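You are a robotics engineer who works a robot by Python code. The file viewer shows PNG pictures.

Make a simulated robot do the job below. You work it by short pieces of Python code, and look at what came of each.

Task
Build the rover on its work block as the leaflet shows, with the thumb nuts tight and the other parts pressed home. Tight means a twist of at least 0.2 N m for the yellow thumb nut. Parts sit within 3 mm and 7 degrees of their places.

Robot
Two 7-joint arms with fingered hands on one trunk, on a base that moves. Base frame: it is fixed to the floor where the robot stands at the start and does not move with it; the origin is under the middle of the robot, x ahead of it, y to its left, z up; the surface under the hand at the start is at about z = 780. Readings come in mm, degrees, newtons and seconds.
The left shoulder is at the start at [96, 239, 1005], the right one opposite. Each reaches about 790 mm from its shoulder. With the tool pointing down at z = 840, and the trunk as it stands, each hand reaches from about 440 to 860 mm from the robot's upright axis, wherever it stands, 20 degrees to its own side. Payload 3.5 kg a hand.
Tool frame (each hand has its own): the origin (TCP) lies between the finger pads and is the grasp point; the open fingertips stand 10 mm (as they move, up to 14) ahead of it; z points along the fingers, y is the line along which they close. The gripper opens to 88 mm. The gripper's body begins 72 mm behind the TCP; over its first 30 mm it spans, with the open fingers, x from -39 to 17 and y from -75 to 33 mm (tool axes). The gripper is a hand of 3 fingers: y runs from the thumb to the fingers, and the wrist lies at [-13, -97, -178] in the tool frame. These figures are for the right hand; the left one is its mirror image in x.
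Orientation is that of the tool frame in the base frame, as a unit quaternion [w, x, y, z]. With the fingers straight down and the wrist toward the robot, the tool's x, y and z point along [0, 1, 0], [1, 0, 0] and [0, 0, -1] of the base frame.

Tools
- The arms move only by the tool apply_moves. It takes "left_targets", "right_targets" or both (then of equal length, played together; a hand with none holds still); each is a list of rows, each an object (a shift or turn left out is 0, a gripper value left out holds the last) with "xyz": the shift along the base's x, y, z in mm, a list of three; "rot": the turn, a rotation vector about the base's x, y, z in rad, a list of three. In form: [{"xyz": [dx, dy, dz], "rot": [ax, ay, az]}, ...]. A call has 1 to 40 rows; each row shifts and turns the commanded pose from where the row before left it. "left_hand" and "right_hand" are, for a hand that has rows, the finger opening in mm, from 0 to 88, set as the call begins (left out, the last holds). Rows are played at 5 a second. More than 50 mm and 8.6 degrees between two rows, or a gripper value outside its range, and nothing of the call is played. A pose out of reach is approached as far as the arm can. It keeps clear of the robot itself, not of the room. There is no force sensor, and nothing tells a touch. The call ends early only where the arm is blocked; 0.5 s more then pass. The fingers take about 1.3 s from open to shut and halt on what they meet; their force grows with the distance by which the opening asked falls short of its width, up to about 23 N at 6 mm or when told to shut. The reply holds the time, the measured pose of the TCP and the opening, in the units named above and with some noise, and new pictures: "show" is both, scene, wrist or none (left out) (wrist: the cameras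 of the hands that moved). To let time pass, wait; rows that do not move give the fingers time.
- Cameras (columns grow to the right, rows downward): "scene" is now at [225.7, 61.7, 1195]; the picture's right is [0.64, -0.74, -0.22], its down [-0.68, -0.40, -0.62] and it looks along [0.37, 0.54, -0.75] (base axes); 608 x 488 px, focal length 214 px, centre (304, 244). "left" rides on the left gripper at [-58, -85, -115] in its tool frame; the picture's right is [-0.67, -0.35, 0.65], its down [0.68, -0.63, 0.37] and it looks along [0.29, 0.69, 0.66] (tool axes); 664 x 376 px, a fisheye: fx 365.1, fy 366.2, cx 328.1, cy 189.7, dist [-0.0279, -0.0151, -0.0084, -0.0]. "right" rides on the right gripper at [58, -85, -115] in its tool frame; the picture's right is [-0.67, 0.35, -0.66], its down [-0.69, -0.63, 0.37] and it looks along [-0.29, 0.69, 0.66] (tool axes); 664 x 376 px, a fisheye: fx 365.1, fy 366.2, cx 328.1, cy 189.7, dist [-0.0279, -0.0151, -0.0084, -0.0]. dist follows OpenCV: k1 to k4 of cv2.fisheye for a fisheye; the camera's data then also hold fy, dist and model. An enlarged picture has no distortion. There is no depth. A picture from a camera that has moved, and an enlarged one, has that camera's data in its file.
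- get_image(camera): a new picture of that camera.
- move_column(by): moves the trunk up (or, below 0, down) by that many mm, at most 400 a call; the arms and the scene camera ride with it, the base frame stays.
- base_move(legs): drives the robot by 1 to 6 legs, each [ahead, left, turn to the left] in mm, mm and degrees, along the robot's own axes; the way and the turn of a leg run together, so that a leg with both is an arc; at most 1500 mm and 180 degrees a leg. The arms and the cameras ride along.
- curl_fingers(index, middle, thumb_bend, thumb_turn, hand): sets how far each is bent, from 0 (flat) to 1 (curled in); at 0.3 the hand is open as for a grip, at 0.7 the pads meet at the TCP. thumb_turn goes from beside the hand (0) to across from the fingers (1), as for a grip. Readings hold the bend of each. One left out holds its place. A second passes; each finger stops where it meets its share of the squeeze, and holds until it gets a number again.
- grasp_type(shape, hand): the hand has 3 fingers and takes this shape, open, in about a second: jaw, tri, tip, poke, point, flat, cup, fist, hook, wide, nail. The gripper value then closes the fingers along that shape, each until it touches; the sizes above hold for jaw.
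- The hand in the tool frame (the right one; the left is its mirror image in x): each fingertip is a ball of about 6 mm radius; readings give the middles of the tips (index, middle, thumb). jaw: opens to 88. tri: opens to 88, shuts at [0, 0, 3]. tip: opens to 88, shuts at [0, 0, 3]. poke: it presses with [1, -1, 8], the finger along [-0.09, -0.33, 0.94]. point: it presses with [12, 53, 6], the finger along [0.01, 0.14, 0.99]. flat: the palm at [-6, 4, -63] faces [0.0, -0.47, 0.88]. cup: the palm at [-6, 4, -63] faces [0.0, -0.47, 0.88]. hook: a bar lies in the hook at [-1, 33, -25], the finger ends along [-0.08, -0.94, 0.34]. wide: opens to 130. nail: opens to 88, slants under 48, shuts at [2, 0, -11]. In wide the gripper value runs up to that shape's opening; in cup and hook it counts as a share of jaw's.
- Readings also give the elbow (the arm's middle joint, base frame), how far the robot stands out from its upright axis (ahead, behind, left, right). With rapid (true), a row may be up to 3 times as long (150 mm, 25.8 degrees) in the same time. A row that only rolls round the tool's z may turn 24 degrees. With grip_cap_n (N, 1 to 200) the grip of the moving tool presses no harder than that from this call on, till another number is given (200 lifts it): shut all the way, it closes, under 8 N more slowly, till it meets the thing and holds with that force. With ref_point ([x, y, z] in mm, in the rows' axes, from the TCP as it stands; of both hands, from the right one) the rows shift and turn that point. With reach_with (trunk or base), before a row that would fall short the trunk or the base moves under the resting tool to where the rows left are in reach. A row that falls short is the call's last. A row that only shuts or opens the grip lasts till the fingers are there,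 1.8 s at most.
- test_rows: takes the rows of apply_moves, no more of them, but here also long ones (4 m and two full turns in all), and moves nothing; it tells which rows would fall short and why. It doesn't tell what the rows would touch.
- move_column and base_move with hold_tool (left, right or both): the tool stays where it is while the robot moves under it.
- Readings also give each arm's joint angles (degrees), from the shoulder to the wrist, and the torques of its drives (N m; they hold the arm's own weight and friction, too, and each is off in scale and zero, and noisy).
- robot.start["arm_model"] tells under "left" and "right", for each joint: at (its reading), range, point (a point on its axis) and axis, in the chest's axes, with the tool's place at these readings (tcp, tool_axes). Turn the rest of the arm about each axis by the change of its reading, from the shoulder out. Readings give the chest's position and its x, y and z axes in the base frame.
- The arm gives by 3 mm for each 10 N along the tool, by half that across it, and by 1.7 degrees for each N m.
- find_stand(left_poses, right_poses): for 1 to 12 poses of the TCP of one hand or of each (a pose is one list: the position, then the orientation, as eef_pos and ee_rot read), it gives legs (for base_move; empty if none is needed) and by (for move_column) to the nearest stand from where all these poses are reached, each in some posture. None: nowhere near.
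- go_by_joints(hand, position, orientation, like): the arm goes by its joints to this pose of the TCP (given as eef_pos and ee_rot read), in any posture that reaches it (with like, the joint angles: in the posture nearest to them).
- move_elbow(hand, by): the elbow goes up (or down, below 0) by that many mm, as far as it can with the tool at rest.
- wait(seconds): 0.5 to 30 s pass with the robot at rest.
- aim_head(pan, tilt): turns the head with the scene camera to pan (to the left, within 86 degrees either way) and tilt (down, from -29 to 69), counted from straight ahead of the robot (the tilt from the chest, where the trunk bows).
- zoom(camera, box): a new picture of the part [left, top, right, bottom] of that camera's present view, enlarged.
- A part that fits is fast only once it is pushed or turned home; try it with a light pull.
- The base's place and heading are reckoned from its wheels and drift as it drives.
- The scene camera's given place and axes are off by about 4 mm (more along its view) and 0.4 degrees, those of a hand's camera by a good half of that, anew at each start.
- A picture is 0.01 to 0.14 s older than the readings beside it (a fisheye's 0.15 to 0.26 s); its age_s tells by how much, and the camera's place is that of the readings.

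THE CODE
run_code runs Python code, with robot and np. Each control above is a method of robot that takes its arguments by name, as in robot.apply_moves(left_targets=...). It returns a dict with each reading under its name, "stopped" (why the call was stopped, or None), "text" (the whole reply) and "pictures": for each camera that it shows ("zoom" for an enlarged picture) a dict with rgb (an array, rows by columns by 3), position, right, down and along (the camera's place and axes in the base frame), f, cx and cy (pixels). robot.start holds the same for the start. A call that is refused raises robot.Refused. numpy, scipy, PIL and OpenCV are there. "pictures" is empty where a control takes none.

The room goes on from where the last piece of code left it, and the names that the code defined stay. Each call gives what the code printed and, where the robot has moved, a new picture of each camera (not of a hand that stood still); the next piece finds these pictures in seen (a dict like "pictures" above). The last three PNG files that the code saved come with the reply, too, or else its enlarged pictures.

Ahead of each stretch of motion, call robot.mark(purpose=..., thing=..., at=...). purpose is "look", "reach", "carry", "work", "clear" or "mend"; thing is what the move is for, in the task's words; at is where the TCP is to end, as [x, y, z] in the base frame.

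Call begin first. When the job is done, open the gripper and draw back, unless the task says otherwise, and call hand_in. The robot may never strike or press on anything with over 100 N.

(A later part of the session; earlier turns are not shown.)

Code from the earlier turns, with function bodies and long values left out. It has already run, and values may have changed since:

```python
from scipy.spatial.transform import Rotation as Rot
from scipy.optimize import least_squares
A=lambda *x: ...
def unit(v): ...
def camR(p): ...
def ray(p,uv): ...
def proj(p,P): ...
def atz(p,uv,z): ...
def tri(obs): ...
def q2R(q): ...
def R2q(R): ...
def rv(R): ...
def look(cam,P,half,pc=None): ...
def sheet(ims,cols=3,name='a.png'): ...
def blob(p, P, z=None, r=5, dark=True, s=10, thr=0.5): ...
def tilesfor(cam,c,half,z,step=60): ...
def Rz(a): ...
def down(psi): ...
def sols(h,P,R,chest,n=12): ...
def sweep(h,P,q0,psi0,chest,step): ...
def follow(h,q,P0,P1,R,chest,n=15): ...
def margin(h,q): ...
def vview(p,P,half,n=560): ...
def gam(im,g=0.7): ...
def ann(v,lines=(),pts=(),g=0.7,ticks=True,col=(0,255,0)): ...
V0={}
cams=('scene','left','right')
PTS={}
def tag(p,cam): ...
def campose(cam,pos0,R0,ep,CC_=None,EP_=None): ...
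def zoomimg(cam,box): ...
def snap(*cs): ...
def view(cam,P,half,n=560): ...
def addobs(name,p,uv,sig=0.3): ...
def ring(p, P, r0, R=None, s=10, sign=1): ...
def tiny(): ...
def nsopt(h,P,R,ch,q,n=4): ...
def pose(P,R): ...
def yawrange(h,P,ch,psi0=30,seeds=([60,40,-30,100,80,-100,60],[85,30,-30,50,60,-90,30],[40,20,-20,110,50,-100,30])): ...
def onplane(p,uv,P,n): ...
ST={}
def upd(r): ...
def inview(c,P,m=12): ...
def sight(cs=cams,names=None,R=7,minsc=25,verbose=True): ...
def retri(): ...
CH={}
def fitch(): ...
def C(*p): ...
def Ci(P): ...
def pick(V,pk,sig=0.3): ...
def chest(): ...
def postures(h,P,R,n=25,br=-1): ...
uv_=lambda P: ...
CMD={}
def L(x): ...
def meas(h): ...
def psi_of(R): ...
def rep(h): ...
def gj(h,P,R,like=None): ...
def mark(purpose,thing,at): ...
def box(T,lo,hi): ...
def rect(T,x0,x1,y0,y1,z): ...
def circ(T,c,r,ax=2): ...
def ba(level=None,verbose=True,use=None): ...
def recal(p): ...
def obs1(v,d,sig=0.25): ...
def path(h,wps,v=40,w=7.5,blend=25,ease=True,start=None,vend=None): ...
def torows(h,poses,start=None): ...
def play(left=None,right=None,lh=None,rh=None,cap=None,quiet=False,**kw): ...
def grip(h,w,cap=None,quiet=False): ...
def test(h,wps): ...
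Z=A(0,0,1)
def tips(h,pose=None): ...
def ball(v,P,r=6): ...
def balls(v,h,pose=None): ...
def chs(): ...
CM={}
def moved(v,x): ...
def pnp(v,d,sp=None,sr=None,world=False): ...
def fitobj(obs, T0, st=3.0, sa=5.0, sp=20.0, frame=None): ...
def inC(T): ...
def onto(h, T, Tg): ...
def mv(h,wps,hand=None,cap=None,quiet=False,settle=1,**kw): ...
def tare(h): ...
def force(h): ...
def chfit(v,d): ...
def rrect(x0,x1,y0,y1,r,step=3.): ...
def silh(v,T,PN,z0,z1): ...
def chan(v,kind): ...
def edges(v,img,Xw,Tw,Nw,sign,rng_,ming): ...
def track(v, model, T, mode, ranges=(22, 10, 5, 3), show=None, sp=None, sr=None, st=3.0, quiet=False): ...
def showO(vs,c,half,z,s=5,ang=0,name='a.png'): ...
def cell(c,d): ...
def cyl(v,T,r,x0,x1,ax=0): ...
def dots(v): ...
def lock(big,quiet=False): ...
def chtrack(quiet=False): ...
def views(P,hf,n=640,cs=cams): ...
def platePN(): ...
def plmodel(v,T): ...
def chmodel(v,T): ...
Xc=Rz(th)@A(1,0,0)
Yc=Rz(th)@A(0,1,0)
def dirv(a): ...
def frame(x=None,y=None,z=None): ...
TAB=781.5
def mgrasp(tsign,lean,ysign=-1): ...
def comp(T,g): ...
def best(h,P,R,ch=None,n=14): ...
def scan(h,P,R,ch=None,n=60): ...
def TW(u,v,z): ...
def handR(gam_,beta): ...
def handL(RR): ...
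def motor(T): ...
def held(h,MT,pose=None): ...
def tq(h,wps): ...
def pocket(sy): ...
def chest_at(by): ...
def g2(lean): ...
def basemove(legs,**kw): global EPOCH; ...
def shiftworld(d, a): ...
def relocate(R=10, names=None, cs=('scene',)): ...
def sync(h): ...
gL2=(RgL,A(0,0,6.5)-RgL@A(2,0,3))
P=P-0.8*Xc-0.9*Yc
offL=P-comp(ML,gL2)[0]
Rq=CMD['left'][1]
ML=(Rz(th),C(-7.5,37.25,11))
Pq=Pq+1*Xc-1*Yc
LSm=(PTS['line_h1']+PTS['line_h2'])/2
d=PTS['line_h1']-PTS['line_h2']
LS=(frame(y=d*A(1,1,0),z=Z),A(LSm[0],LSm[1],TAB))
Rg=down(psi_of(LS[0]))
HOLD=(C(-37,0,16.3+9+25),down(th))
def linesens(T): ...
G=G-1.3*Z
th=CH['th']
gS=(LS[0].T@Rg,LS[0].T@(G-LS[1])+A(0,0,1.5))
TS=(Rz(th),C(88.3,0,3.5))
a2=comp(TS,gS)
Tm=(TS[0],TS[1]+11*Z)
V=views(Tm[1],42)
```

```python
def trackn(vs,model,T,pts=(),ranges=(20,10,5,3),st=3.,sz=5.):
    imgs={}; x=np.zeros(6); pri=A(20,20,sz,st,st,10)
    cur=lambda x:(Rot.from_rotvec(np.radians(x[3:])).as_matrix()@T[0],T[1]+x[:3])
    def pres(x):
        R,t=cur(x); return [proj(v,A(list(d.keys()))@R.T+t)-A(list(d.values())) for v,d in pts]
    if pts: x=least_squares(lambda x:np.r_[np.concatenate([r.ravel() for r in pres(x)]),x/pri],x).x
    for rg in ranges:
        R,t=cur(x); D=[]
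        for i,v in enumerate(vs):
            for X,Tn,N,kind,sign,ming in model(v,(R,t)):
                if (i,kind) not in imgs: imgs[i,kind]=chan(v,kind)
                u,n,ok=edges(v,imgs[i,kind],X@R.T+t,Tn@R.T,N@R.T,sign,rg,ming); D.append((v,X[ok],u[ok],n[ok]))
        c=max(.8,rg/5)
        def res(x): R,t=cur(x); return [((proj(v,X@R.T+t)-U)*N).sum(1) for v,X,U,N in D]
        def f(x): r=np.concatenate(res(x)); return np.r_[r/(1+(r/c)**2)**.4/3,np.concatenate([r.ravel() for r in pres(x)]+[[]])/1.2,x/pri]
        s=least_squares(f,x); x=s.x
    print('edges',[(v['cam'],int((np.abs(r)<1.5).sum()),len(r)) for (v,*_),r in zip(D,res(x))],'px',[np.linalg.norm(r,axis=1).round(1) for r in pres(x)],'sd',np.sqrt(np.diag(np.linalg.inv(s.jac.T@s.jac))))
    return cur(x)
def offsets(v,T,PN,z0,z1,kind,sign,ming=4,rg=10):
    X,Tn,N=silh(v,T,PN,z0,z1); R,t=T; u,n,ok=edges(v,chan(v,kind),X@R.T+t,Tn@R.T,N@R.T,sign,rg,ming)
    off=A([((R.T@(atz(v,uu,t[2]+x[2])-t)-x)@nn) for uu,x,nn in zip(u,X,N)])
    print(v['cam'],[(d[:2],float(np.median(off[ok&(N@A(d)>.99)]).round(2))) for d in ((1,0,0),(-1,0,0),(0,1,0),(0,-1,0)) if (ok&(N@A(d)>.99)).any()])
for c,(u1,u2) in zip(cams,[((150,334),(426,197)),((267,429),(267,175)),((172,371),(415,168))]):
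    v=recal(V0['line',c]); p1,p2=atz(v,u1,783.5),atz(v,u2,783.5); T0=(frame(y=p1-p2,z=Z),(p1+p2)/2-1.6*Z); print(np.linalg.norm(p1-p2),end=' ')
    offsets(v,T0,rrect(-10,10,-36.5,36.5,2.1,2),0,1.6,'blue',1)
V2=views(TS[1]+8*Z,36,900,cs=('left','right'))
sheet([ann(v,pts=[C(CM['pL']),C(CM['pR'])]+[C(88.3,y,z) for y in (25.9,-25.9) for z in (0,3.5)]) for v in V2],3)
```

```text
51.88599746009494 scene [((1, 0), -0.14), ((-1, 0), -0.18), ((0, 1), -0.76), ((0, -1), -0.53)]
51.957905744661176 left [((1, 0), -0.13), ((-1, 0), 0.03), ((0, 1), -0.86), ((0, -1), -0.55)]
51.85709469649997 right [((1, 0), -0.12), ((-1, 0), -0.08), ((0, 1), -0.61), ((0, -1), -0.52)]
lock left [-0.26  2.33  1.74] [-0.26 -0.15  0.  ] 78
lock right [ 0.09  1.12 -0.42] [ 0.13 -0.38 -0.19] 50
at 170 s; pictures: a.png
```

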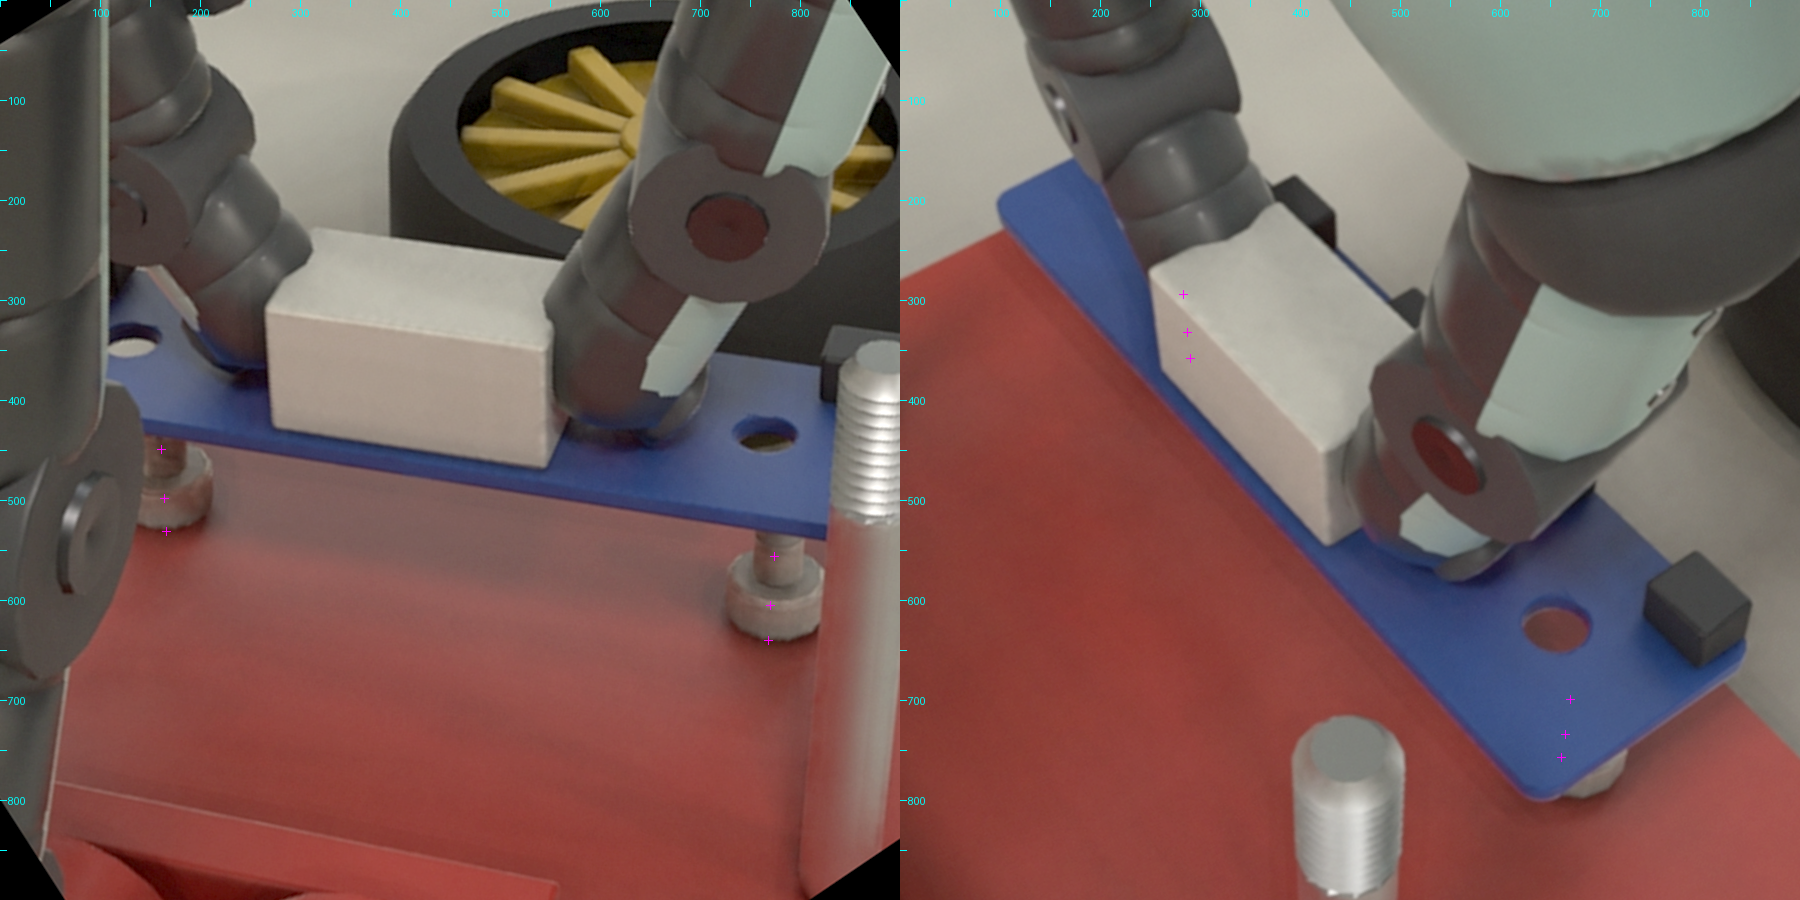

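```python
def pnp2(v,d,big=None):
    # refines v by hand-picked chassis points together with the plate's edges
    w=pnp(v,d,sp=3,sr=.4)
    if big is None: big=view(v['cam'],C(15,0,0),100,900)
    Rv=camR(big).T@camR(recal(dict(v))) if False else big['Rv'].T@v['Rv']
    def tobig(w): b=dict(big); R=camR(w)@Rv.T; b['position']=w['position']; b['right'],b['down'],b['along']=R.T; return b
    X=np.array([C(CM[n]) if isinstance(n,str) else C(n) for n in d]); U=A(list(d.values())); img=chan(big,'red'); R,t=chs()
    for rg in (12,6,3):
        b=tobig(w); D=[]
        for Xe,Tn,N,kind,sign,ming in chmodel(b,chs()):
            u,n,ok=edges(b,img,Xe@R.T+t,Tn@R.T,N@R.T,sign,rg,ming); D.append((Xe[ok]@R.T+t,u[ok],n[ok]))
        Xe,Ue,Ne=[np.vstack(k) for k in zip(*D)]; c=max(.8,rg/5)
        def f(x):
            m=moved(w,x); r=((proj(tobig(m),Xe)-Ue)*Ne).sum(1)
            return np.r_[r/(1+(r/c)**2)**.4/2.5,((proj(m,X)-U)/1.5).ravel(),x[:3]/3,x[3:]/.4]
        w=moved(w,least_squares(f,np.zeros(6)).x)
    print('   with edges',len(Xe),np.linalg.norm(proj(w,X)-U,axis=1).round(1)); return w
Wl=pnp2(V2[0],{(88.3,-25.9,0):(776,611),(88.3,25.9,0):(168,503),'sFR':(879,357)})
Wr=pnp2(V2[1],{'sFR':(447,749)})
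def lsmodel(v,T): return [silh(v,T,rrect(-9.9,9.9,-35.9,35.9,2.1,2),0,1.6)+('blue',1,4)]
T=trackn([Wl,Wr],lsmodel,Tm,[(Wl,{(0,25.9,1.6):(131,339),(0,-25.9,1.6):(765,434)}),(Wr,{(0,-25.9,1.6):(657,623)})])
print(inC(T),[Ci(T[1]+T[0]@A(0,y,0)) for y in (25.9,-25.9)])
sheet([ann(v,rect(T,-9.9,9.9,-35.9,35.9,1.6)+circ(chs(),(88.3,-25.9,0),4)+circ(chs(),(88.3,25.9,0),4)).resize((600,600)) for v in (Wl,Wr)],3)
```

```text
pnp left [-0.12 -3.23 -0.95  0.78  0.08  0.3 ] px [1.2 0.6 0.7]
   with edges 54 [1.3 0.5 0.2]
pnp right [ 0.45  0.63  0.15  0.02 -0.02  0.01] px [0.]
   with edges 42 [0.]
edges [('left', 25, 25), ('right', 36, 36)] px [array([0.2, 3.7]), array([3.5])] sd [0.07 0.07 0.1  0.46 0.25 0.16]
(array([86.66,  1.54, 16.36]), array([-1.28, -0.24, -0.15])) [array([86.73, 27.43, 15.78]), array([ 86.59, -24.36,  16.93])]
at 170 s; pictures: a.png
```

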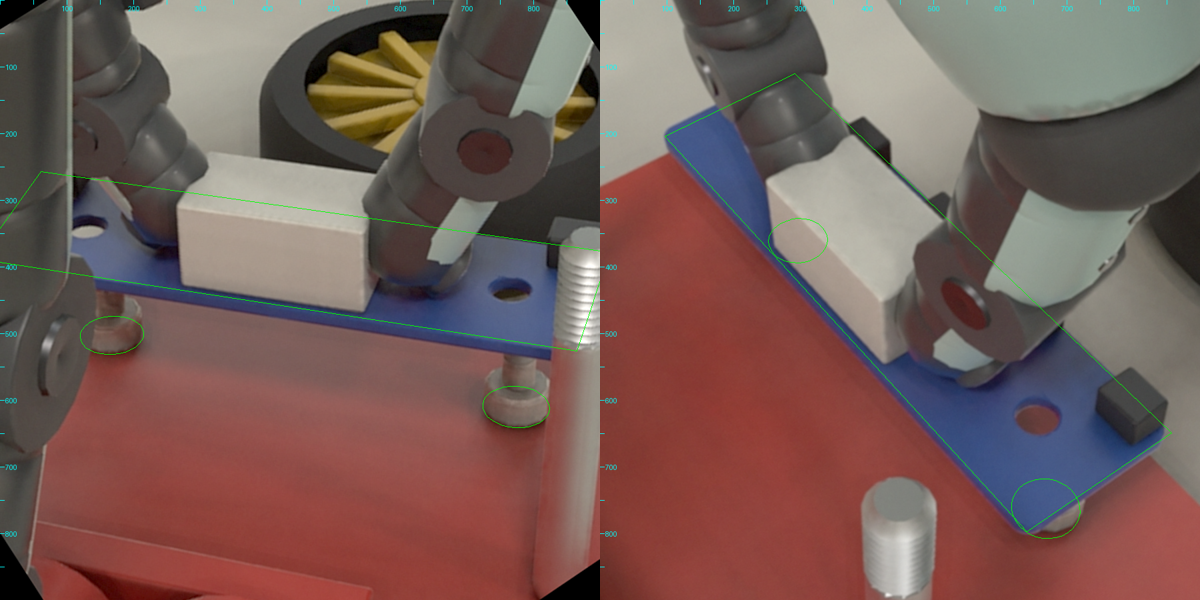

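```python
th=CH['th']; TS=(Rz(th),C(88.4,0,3.5)); P,R=onto('right',T,TS)
HP=C(-22,37.25,30.5)-down(th)@A(1,0,0)
mark('work','line sensor',P)
pl=path('left',[HP+12*Z,HP+3*Z,HP-4*Z],v=12,blend=6,vend=2.5); pr=path('right',[(P+10*Z,R),P+5.8*Z],v=2.5,w=1.5)
tare('left'); play(left=pl+pl[-1:]*2,right=pr,quiet=True); force('left'); tare('right')
snap()
V2=[view(c,TS[1]+5*Z,36,900) for c in ('left','right')]
sheet([ann(v,pts=[C(CM['pL']),C(CM['pR'])]) for v in V2],3)
```

```text
push(chassis axes) [ 1.2  0.3 -8.6] moved [ 16.15  36.12 -18.06] asked [ 14.42  36.19 -23.8 ] tips [[-5.4, 8.0, 2.5], [9.1, 6.8, 2.4], [-0.7, -7.2, 1.4]]
at 172 s; pictures: scene, right, left, a.png
```

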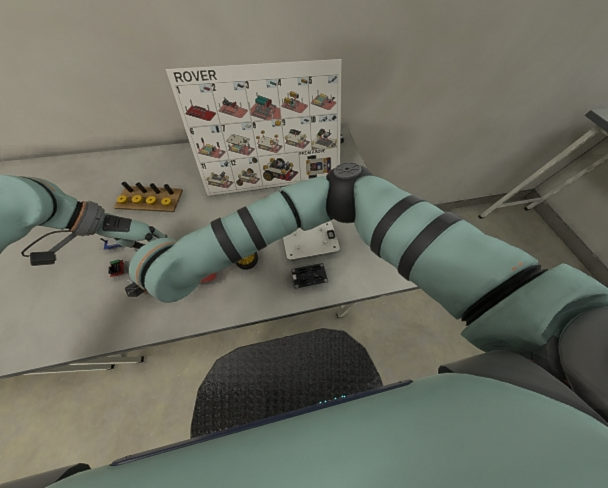

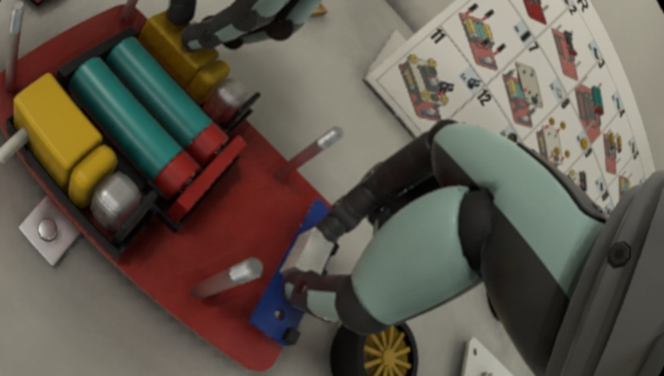

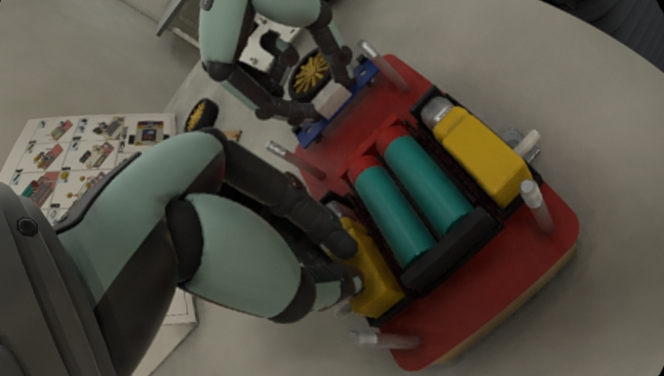

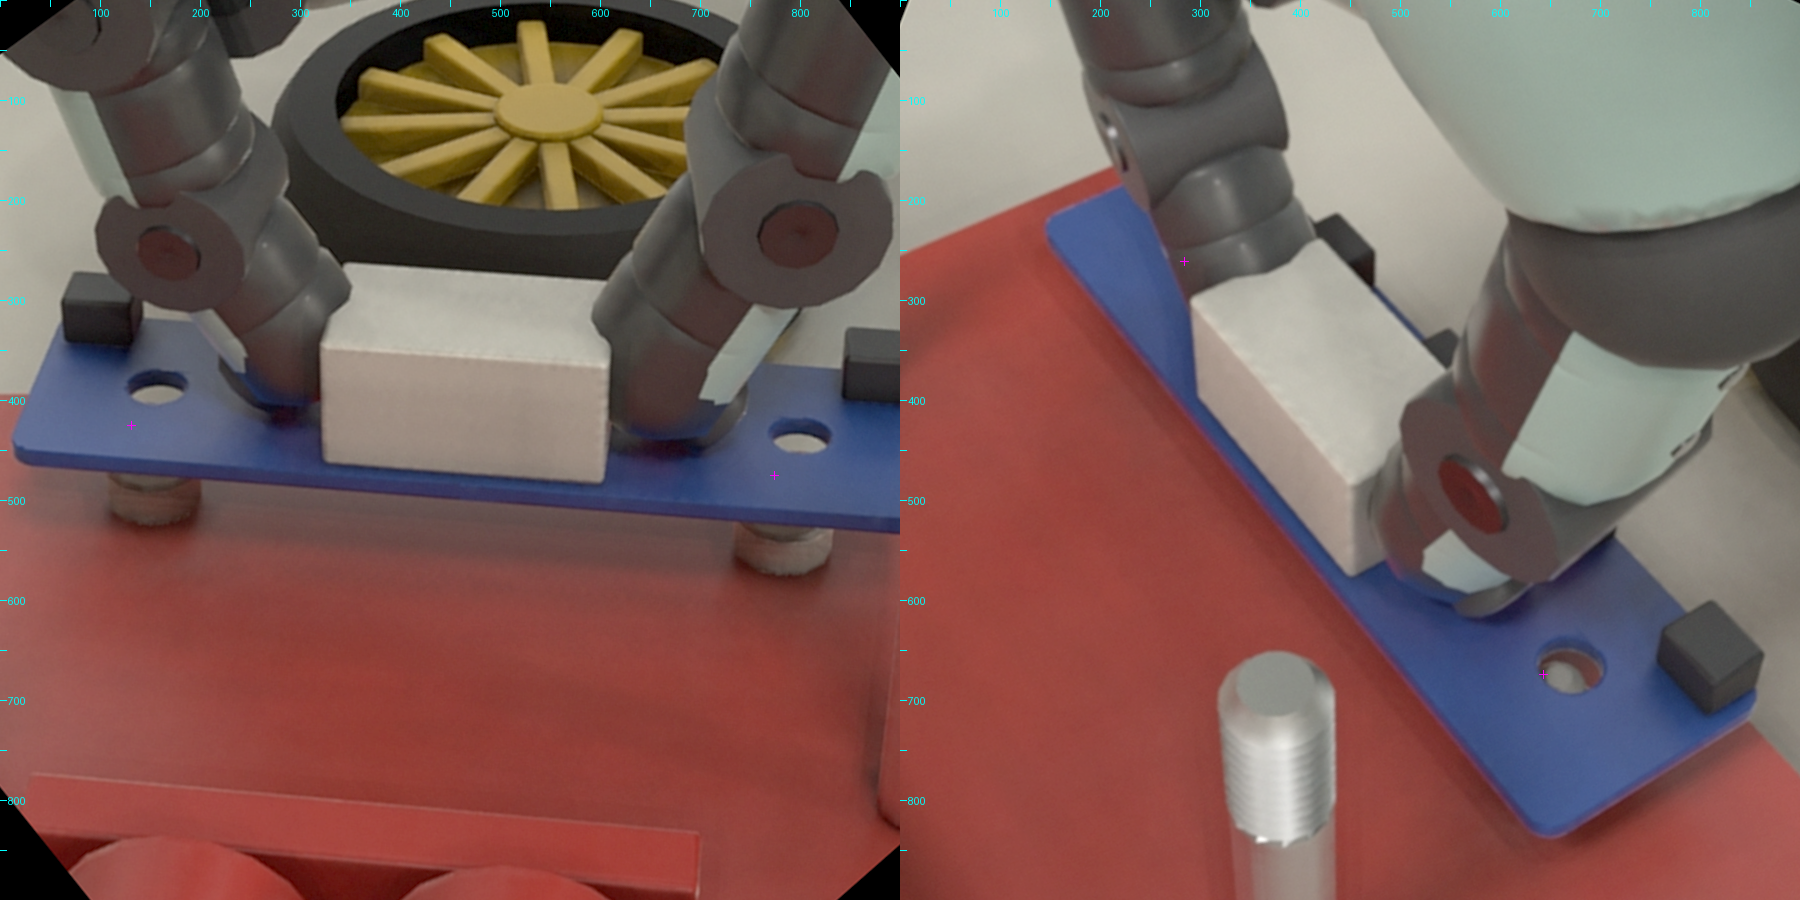

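```python
P=P+0.9*Yc
mv('right',[P+5.8*Z,P+2*Z],v=1.5,quiet=True,settle=0,blend=0); force('right')
mv('right',[P-2*Z],v=2,quiet=True,settle=2); force('right')
snap()
V2=[view(c,TS[1]+3*Z,40,700) for c in ('left','right')]
sheet([ann(v) for v in V2],3)
```

```text
push(chassis axes) [ 0.3 -0.1  0.4] moved [ 0.31 -0.28 -3.79] asked [-0.02  0.9  -3.8 ] tips [[0.5, 14.8, 3.0], [-6.6, -1.7, -49.3], [0.8, -14.0, 1.5]]
  push(chassis axes) [ 0.5 -0.2 -5.4] moved [-0.14 -0.48 -5.85] asked [-0.02  0.9  -7.8 ] tips [[0.0, 15.3, 2.5], [-6.6, -1.7, -49.3], [0.9, -13.3, 2.0]]
at 175 s; pictures: scene, right, a.png
```

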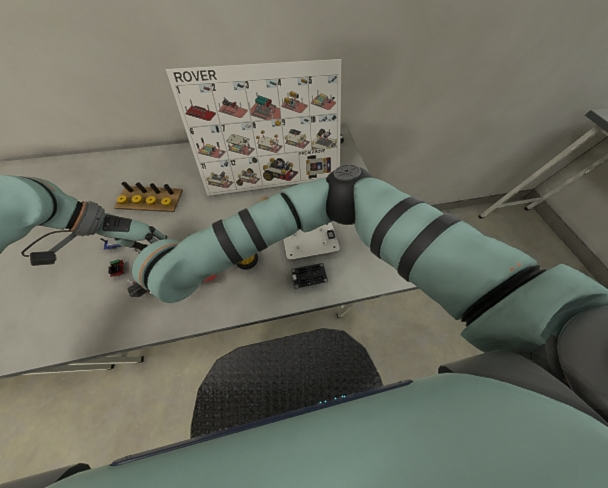

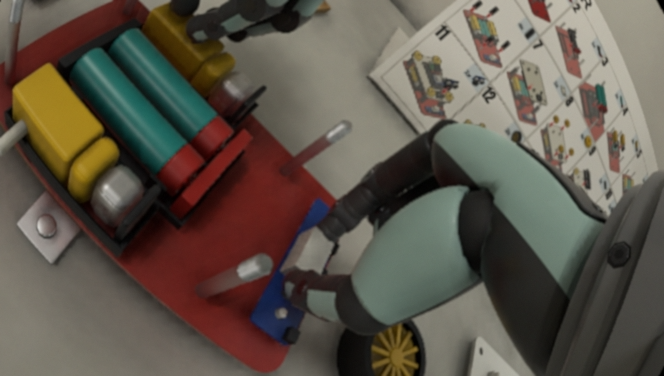

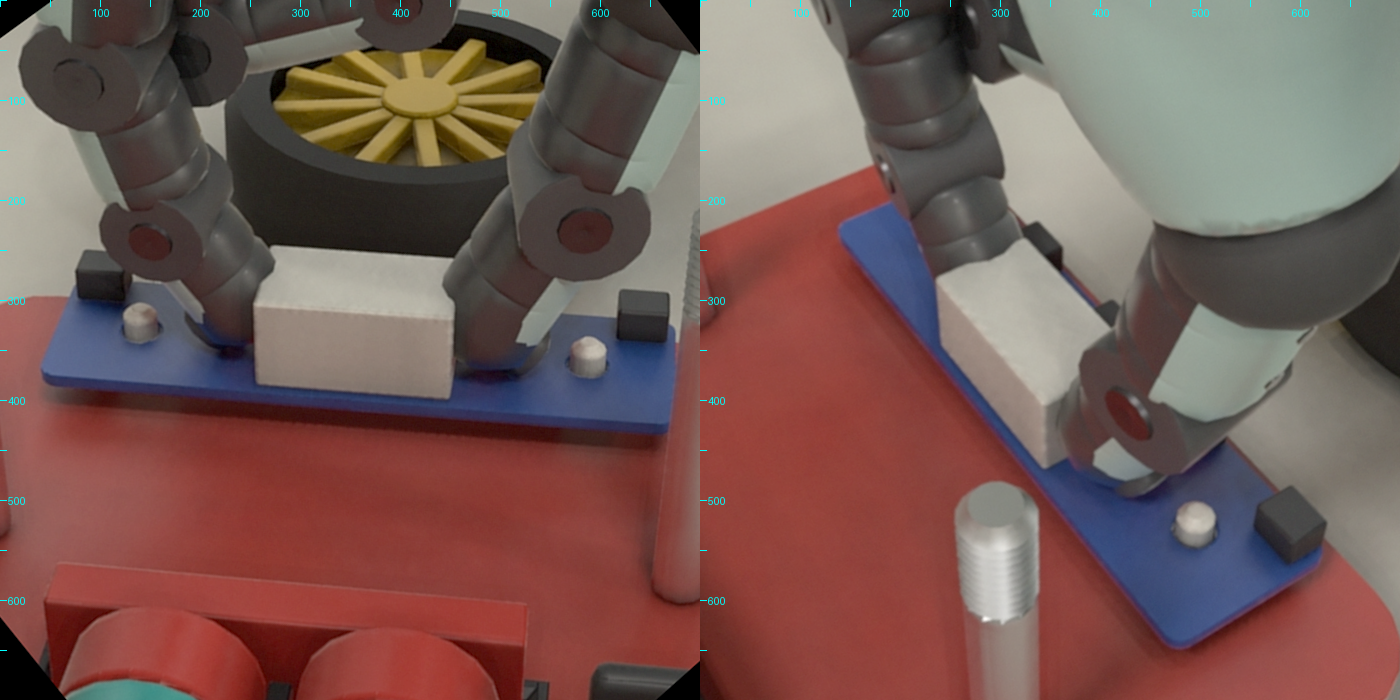

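```python
mv('right',[P-6*Z],v=2,quiet=True,settle=2); force('right')
snap('left'); Va=view('left',TS[1]+3*Z,40,700)
mv('right',[P+2*Z],v=3,quiet=True,settle=2); force('right')
snap('left'); Vb_=view('left',TS[1]+3*Z,40,700)
sheet([ann(v).crop((0,200,700,500)) for v in (Va,Vb_)],1)
```

```text
push(chassis axes) [  0.1   2.3 -16. ] moved [-0.61  0.11 -6.92] asked [ -0.02   0.9  -11.8 ] tips [[0.3, 14.1, 2.9], [-6.6, -1.7, -49.3], [0.9, -13.3, 2.0]]
  push(chassis axes) [ 0.4 -1.   3.7] moved [-0.1 -0.3 -4.9] asked [-0.02  0.9  -3.8 ] tips [[-0.4, 14.5, 2.9], [-6.6, -1.7, -49.3], [0.9, -13.3, 2.0]]
at 177 s; pictures: scene, a.png
```

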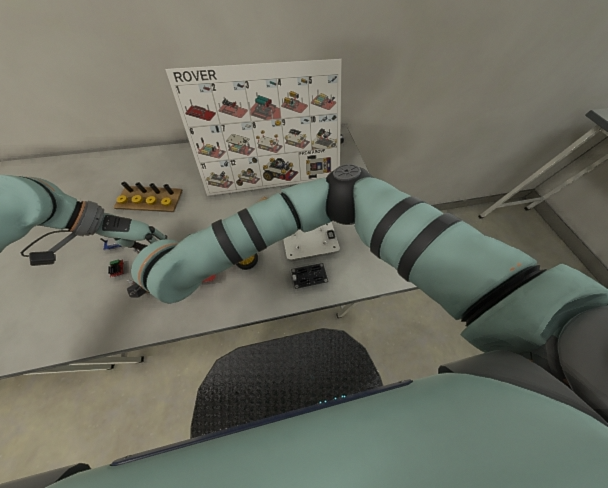

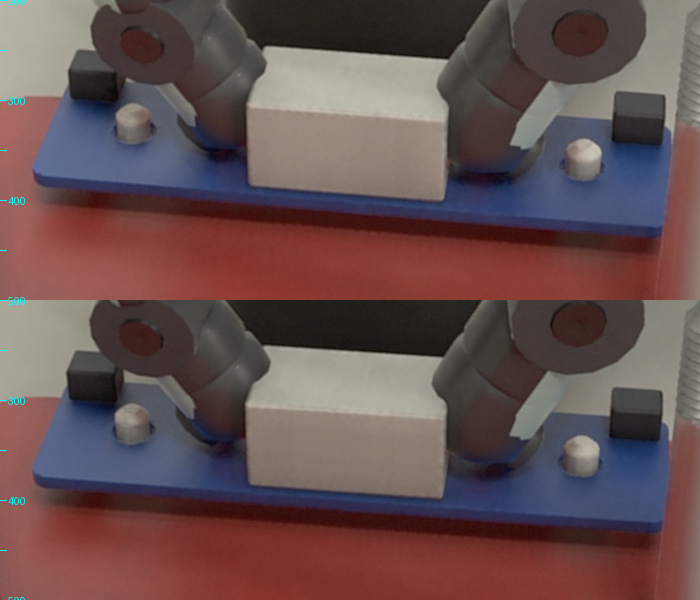

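```python
mark('clear','line sensor',C(190,90,125))
mv('right',[P-0.5*Z],v=4,quiet=True,settle=0); grip('right',33,quiet=True)
OBSR=(C(190,90,125),down(112))
PSI=-40; RS=down(PSI)
def spG(n): return PTS[n]*A(1,1,0)+Z*(np.mean([PTS['sp%d'%k][2] for k in (1,2,3,4)])-1.2-6.5+3)
pl=path('left',[HP+60*Z,(HP+80*Z+60*Yc-30*Xc,RS)]); pr=path('right',[P+70*Z,OBSR],blend=40)
play(left=pl,right=pr,quiet=True)
mark('reach','first spacer',spG('sp4'))
upd(robot.grasp_type(shape='tri',hand='left')); print(ST['left_fingertips'])
G=spG('sp4'); print(tq('left',[G+40*Z,G,G+50*Z,C(58.7,36.7,90)]))
mv('left',[G+60*Z,G+22*Z],hand=26,cap=10,blend=30,settle=2); print(ST['left_fingertips'])
snap(); chtrack()
def tube(v,T,r=6.5,h=31): return cyl(v,T,r,0,h,2)
I3=np.eye(3)
V=[view(c,PTS['sp4']+0*Z,36,560) for c in cams]
sheet([ann(v,tube(v,(I3,PTS['sp4']-31*Z))+[(l,(255,255,0)) for l in balls(v,'left',meas('left'))]) for v in V],3)
```

```text
[[-7.9, 47.2, 3.1], [6.0, 47.5, 4.2], [0.7, -48.9, 2.0]]
every row is in reach
left t 187.6 at [523.4 735.1 840.7] err [-0.72 -1.02  0.98] rot [-0.36 -0.04  0.05] w 25.5 q [ 68  45 -42  49 117 -78 -33] elb [ 175.  733. 1034.] trunk -198.0
[[-7.4, 16.6, 2.7], [7.1, 18.9, 4.0], [0.1, -20.0, 3.1]]
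chassis shift [ 0.74 -0.89 -0.  ] -0.48 83
at 188 s; pictures: scene, right, left, a.png
```

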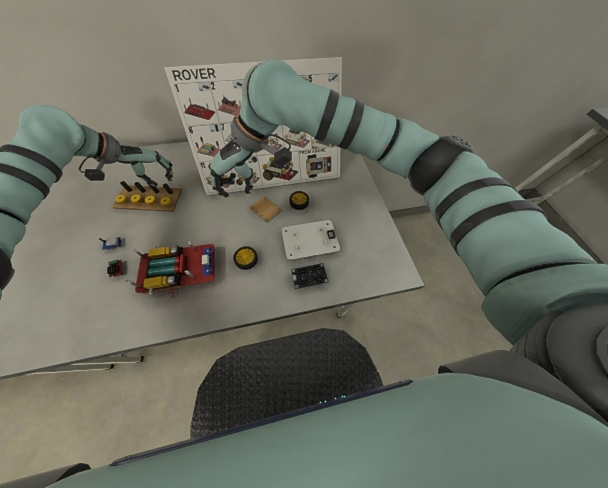

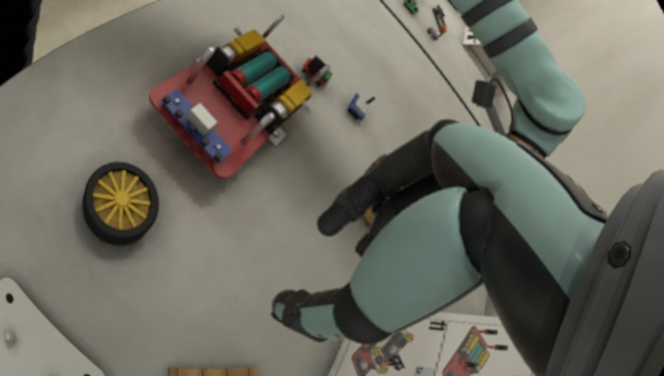

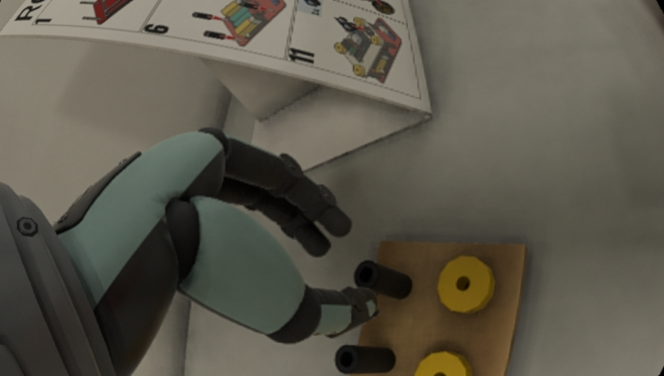

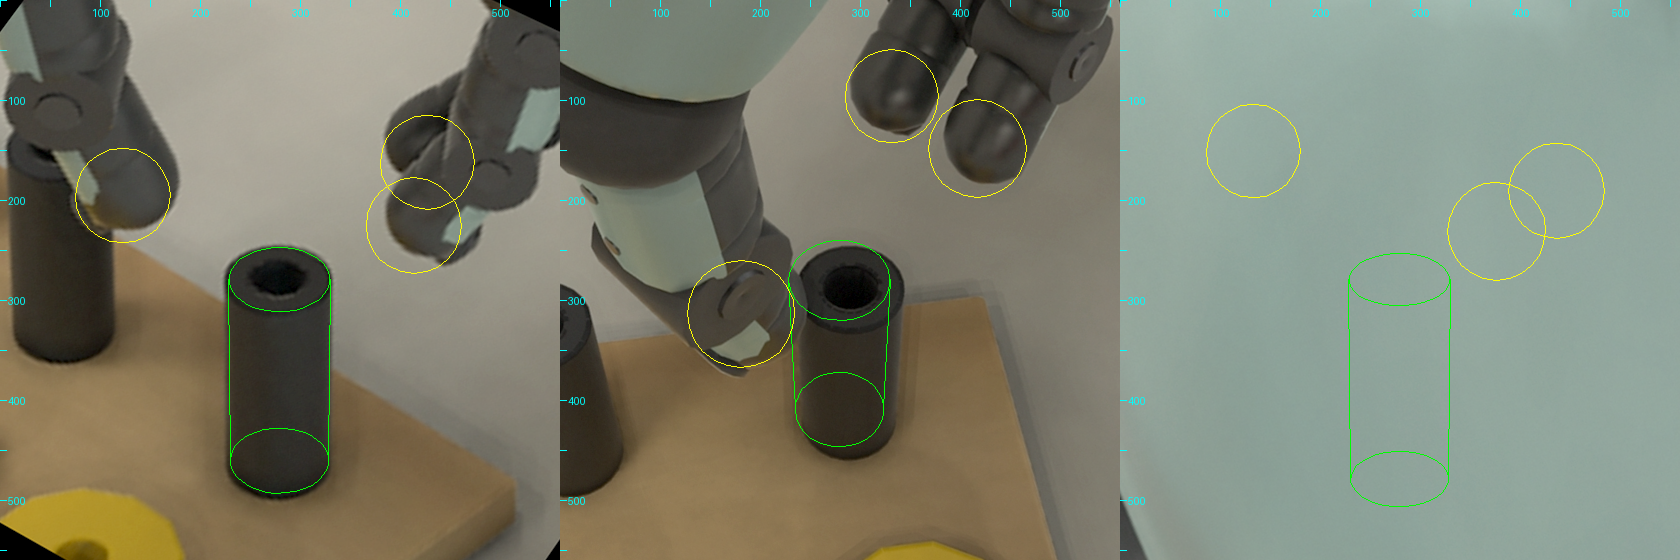

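```python
dG=RS@A(-1.0,-0.5,0)-1*Z; G=G+dG
mv('left',[G],v=10,settle=0,quiet=True); grip('left',0,cap=10); print(ST['left_fingertips'])
def stud(n,z=46.2): return C(CM[n][0],CM[n][1],z)
SOFF=A(0,0,27.5)
def spP(n,zb): return stud(n,zb)-RS@A(*SPT[:2],0)+SPT[2]*Z
SPT=A(0,-0.8,27.5)
mark('carry','first spacer',spP('sFL',1))
mv('left',[G+70*Z,spP('sFL',70),spP('sFL',49)],blend=25,settle=2)
def spview(n,zb=49,hf=24):
    snap(); V=[view(c,stud(n,zb+6),hf,520) for c in cams]
    sheet([ann(v,cyl(v,(I3,stud(n,0)),3,35,44,2)[2:]+circ((I3,stud(n)),(0,0,0),2)+[(l,(255,255,0)) for l in tube(v,(I3,stud(n,zb)),6.9,31.5)],g=0.6) for v in V],3); return V
V=spview('sFL')
```

```text
left t 189.8 at [523.7 734.4 818. ] err [ 0.6  -1.27  1.28] rot [-0.31 -0.15  0.05] w 8.3 q [ 67  43 -41  46 116 -77 -36] elb [ 178.  732. 1024.] trunk -198.0
[[-7.6, 6.5, 2.7], [7.1, 10.7, 4.6], [0.0, -13.8, 3.1]]
left t 193.4 at [346.1 581.9 887.6] err [1.4  1.29 0.08] rot [-0.31 -0.15  0.05] w 4.9 q [ 51  74 -44 124  98 -63  16] elb [  37.  812. 1067.] trunk -198.0
at 193 s; pictures: scene, left, a.png
```

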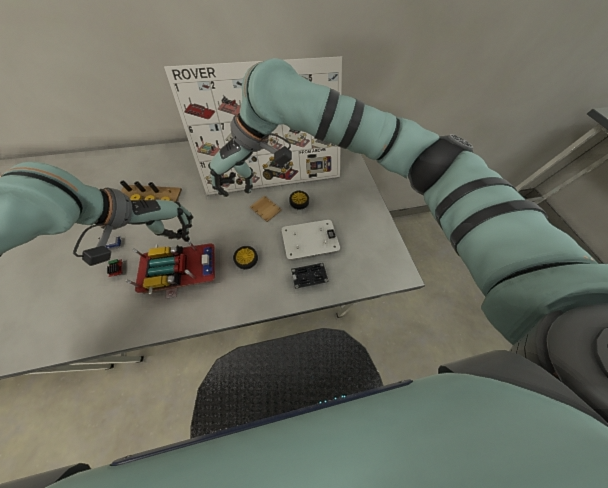

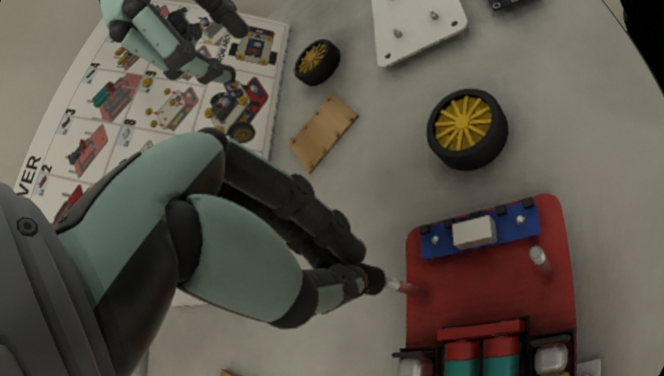

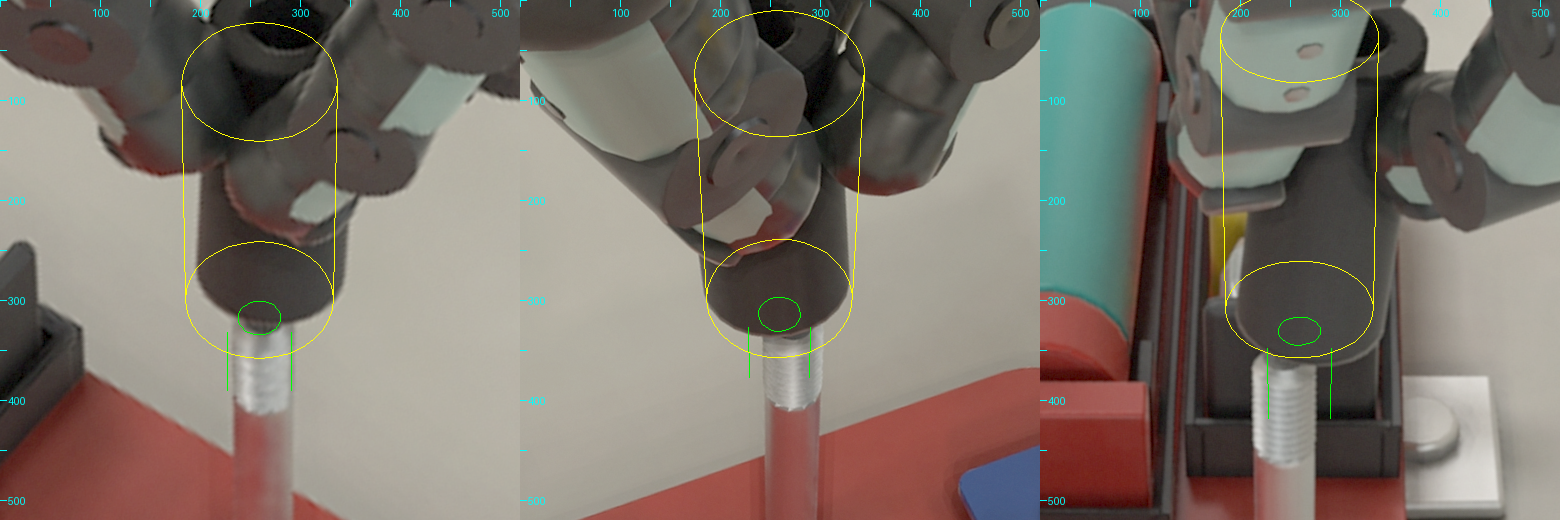

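```python
def pin1(v,P,uv):
    w=dict(v); d=ray(v,uv); k=np.linalg.norm(P-v['position']); w['position']=P-d*k; return w
def spfit(V,n,st_,bot,top,zb=49):
    W=[pin1(v,stud(n,36.1),u) for v,u in zip(V,st_)]
    b,rb=tri([(w,u) for w,u in zip(W,bot) if u]); t,rt=tri([(w,u) for w,u in zip(W,top) if u])
    ax=unit(t-b); Q=Rz(CH['th']).T; print('foot',Q@(b-stud(n,0)),rb,'lean',np.degrees(Q@ax)[:2],rt,'len',np.linalg.norm(t-b).round(1))
    r=np.cross(Z,ax); return (Rot.from_rotvec(r).as_matrix(),b)
T=spfit(V,'sFL',[(263,388),(273,385),(244,446)],[(271,264),(258,277),(270,318)],[(287,22),None,(312,42)])
print(ST['left_fingertips'],CMD['left'][1].T@(T[1]-CMD['left'][0]),CMD['left'][1].T@T[0][:,2])
P,R=onto('left',T,(I3,stud('sFL',47.3)))
mv('left',[(P+2*Z,R),P],v=3,w=3,quiet=True,settle=2)
V=spview('sFL',47.3)
```

```text
foot [-0.74  2.42 51.87] [0.12 0.1  0.07] lean [-1.75  6.56] [0.12 0.12] len 31.0
[[-7.0, 1.4, 1.4], [7.8, 10.1, 4.7], [-1.1, -8.5, 1.4]] [ 2.45 -0.18 24.63] [ 0.11  0.03 -0.99]
at 195 s; pictures: scene, left, a.png
```

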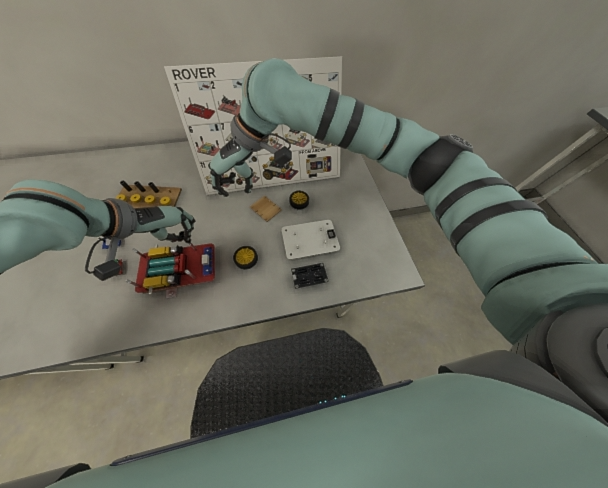

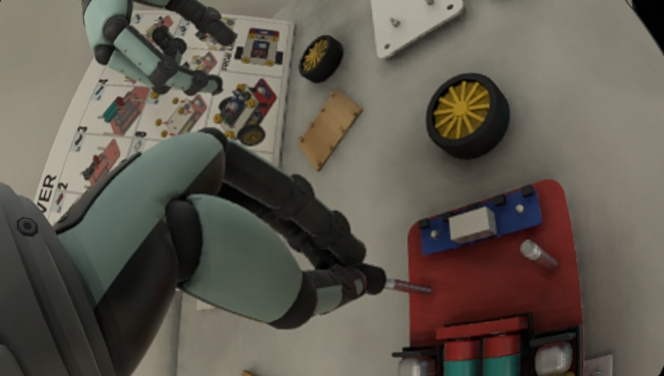

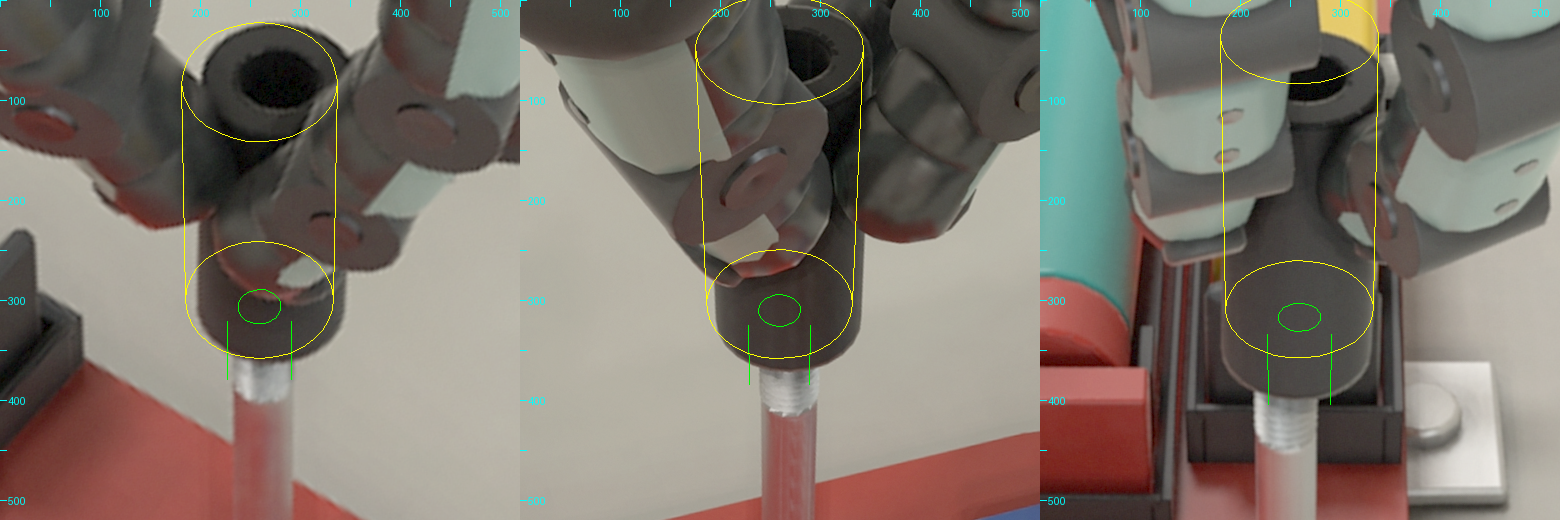

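```python
P=P-0.9*Yc-0.1*Xc; tare('left'); mark('work','first spacer',P-45*Z)
mv('left',[P,P-8*Z],v=3,quiet=True,settle=0,blend=0); F=force('left')
assert F[2]>-4
mv('left',[P-44.5*Z],v=12,vend=4,quiet=True,settle=0); force('left')
mark('clear','first spacer',P+10*Z)
grip('left',20,quiet=True)
mv('left',[P+12*Z],quiet=True,settle=0,vend=25)
G=spG('sp3')+dG; mark('reach','second spacer',G)
upd(robot.grasp_type(shape='tip',hand='left'))
mv('left',[(G+75*Z,RS),G+20*Z],hand=26,cap=10,blend=30,settle=2); print(ST['left_fingertips'])
snap(); chtrack()
V=[view(c,PTS['sp3']+0*Z,36,520) for c in cams[:2]]+[view('right',stud('sFL',22),36,520)]
sheet([ann(v,tube(v,(I3,PTS['sp3']-31.5*Z),6.9,31.5)+tube(v,(I3,stud('sFL',0)),6.9,31.5)+[(l,(255,255,0)) for l in balls(v,'left',meas('left'))]) for v in V],3)
```

```text
push(chassis axes) [ 1.1  0.6 -1.5] moved [-0.07 -2.02 -8.77] asked [-0.07 -0.9  -8.  ] tips [[-7.0, 1.4, 1.4], [7.4, 9.5, 3.7], [1.1, -11.4, 2.1]]
  push(chassis axes) [ 0.1 -1.4 -0.7] moved [ -0.62  -1.84 -45.62] asked [ -0.07  -0.9  -44.5 ] tips [[-7.0, 1.4, 1.4], [7.1, 9.9, 4.3], [-0.3, -10.3, 1.8]]
left t 204.5 at [518.8 778.2 837.1] err [-0.36  2.76  0.38] rot [-0.2   0.16  0.05] w 25.1 q [ 71  44 -41  36 122 -82 -42] elb [ 190.  728. 1043.] trunk -198.0
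[[-0.4, 18.8, 3.6], [8.7, -4.2, -38.3], [0.9, -20.3, 1.7]]
chassis shift [-0.13 -0.08 -0.  ] -0.02 77
at 205 s; pictures: scene, left, a.png
```

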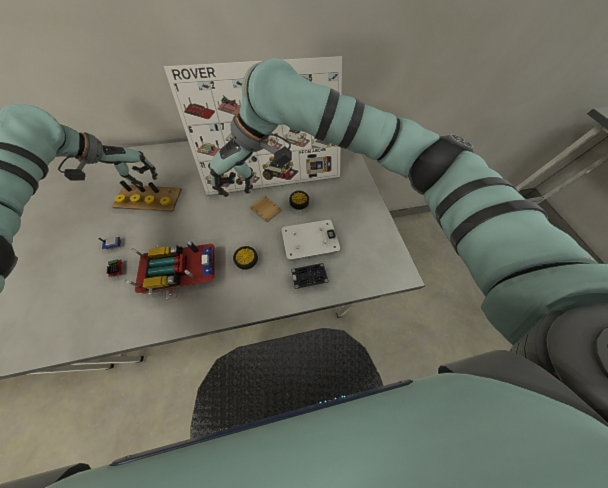

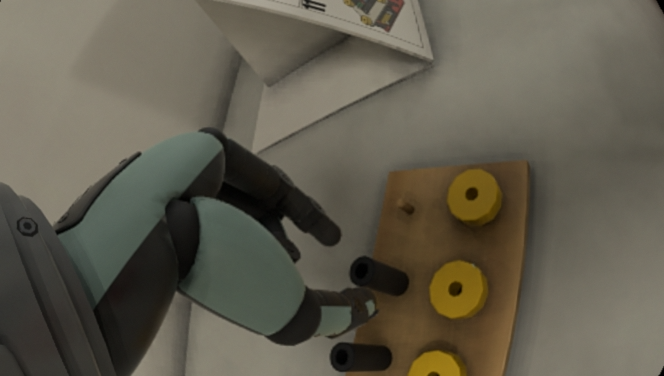

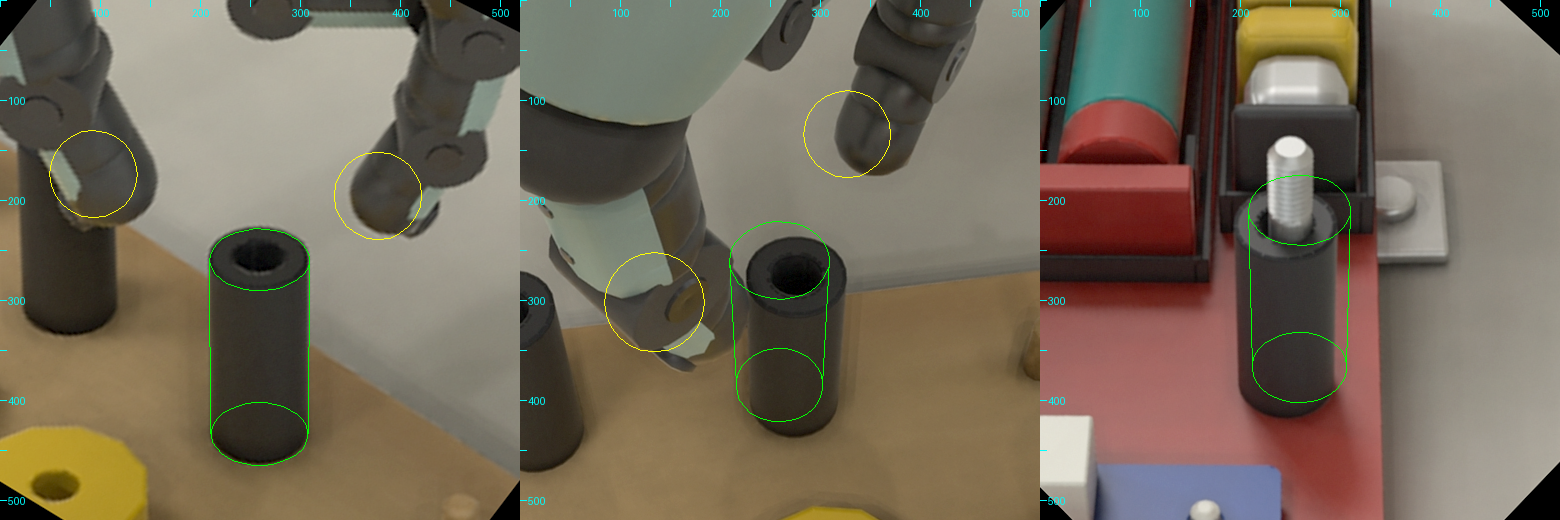

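```python
G=G-1.5*Z
mv('left',[G],v=10,settle=0,quiet=True); grip('left',0,cap=10); print(ST['left_fingertips'])
SPT=A(0.3,-0.5,25)
mark('carry','second spacer',spP('sFR',1))
mv('left',[G+25*Z,G+70*Z,spP('sFR',68),spP('sFR',49)],blend=20,settle=2)
print(ST['left_fingertips']); V=spview('sFR')
```

```text
left t 207.0 at [520.7 775.8 815.1] err [ 1.54  0.36 -0.12] rot [-0.35  0.21  0.05] w 11.4 q [ 71  41 -41  31 121 -81 -46] elb [ 194.  716. 1038.] trunk -198.0
[[-2.0, 8.7, 3.6], [6.6, -3.2, -44.4], [0.2, -12.2, 1.4]]
left t 211.1 at [275.4 556.7 885.6] err [ 0.75 -0.33  0.58] rot [-0.21 -0.1   0.05] w 7.3 q [ 43  82 -42 140  89 -58  25] elb [  -8.  815. 1086.] trunk -198.0
[[-0.6, 8.2, 2.6], [6.6, -2.1, -46.7], [-0.6, -12.2, 3.3]]
at 211 s; pictures: scene, left, a.png
```

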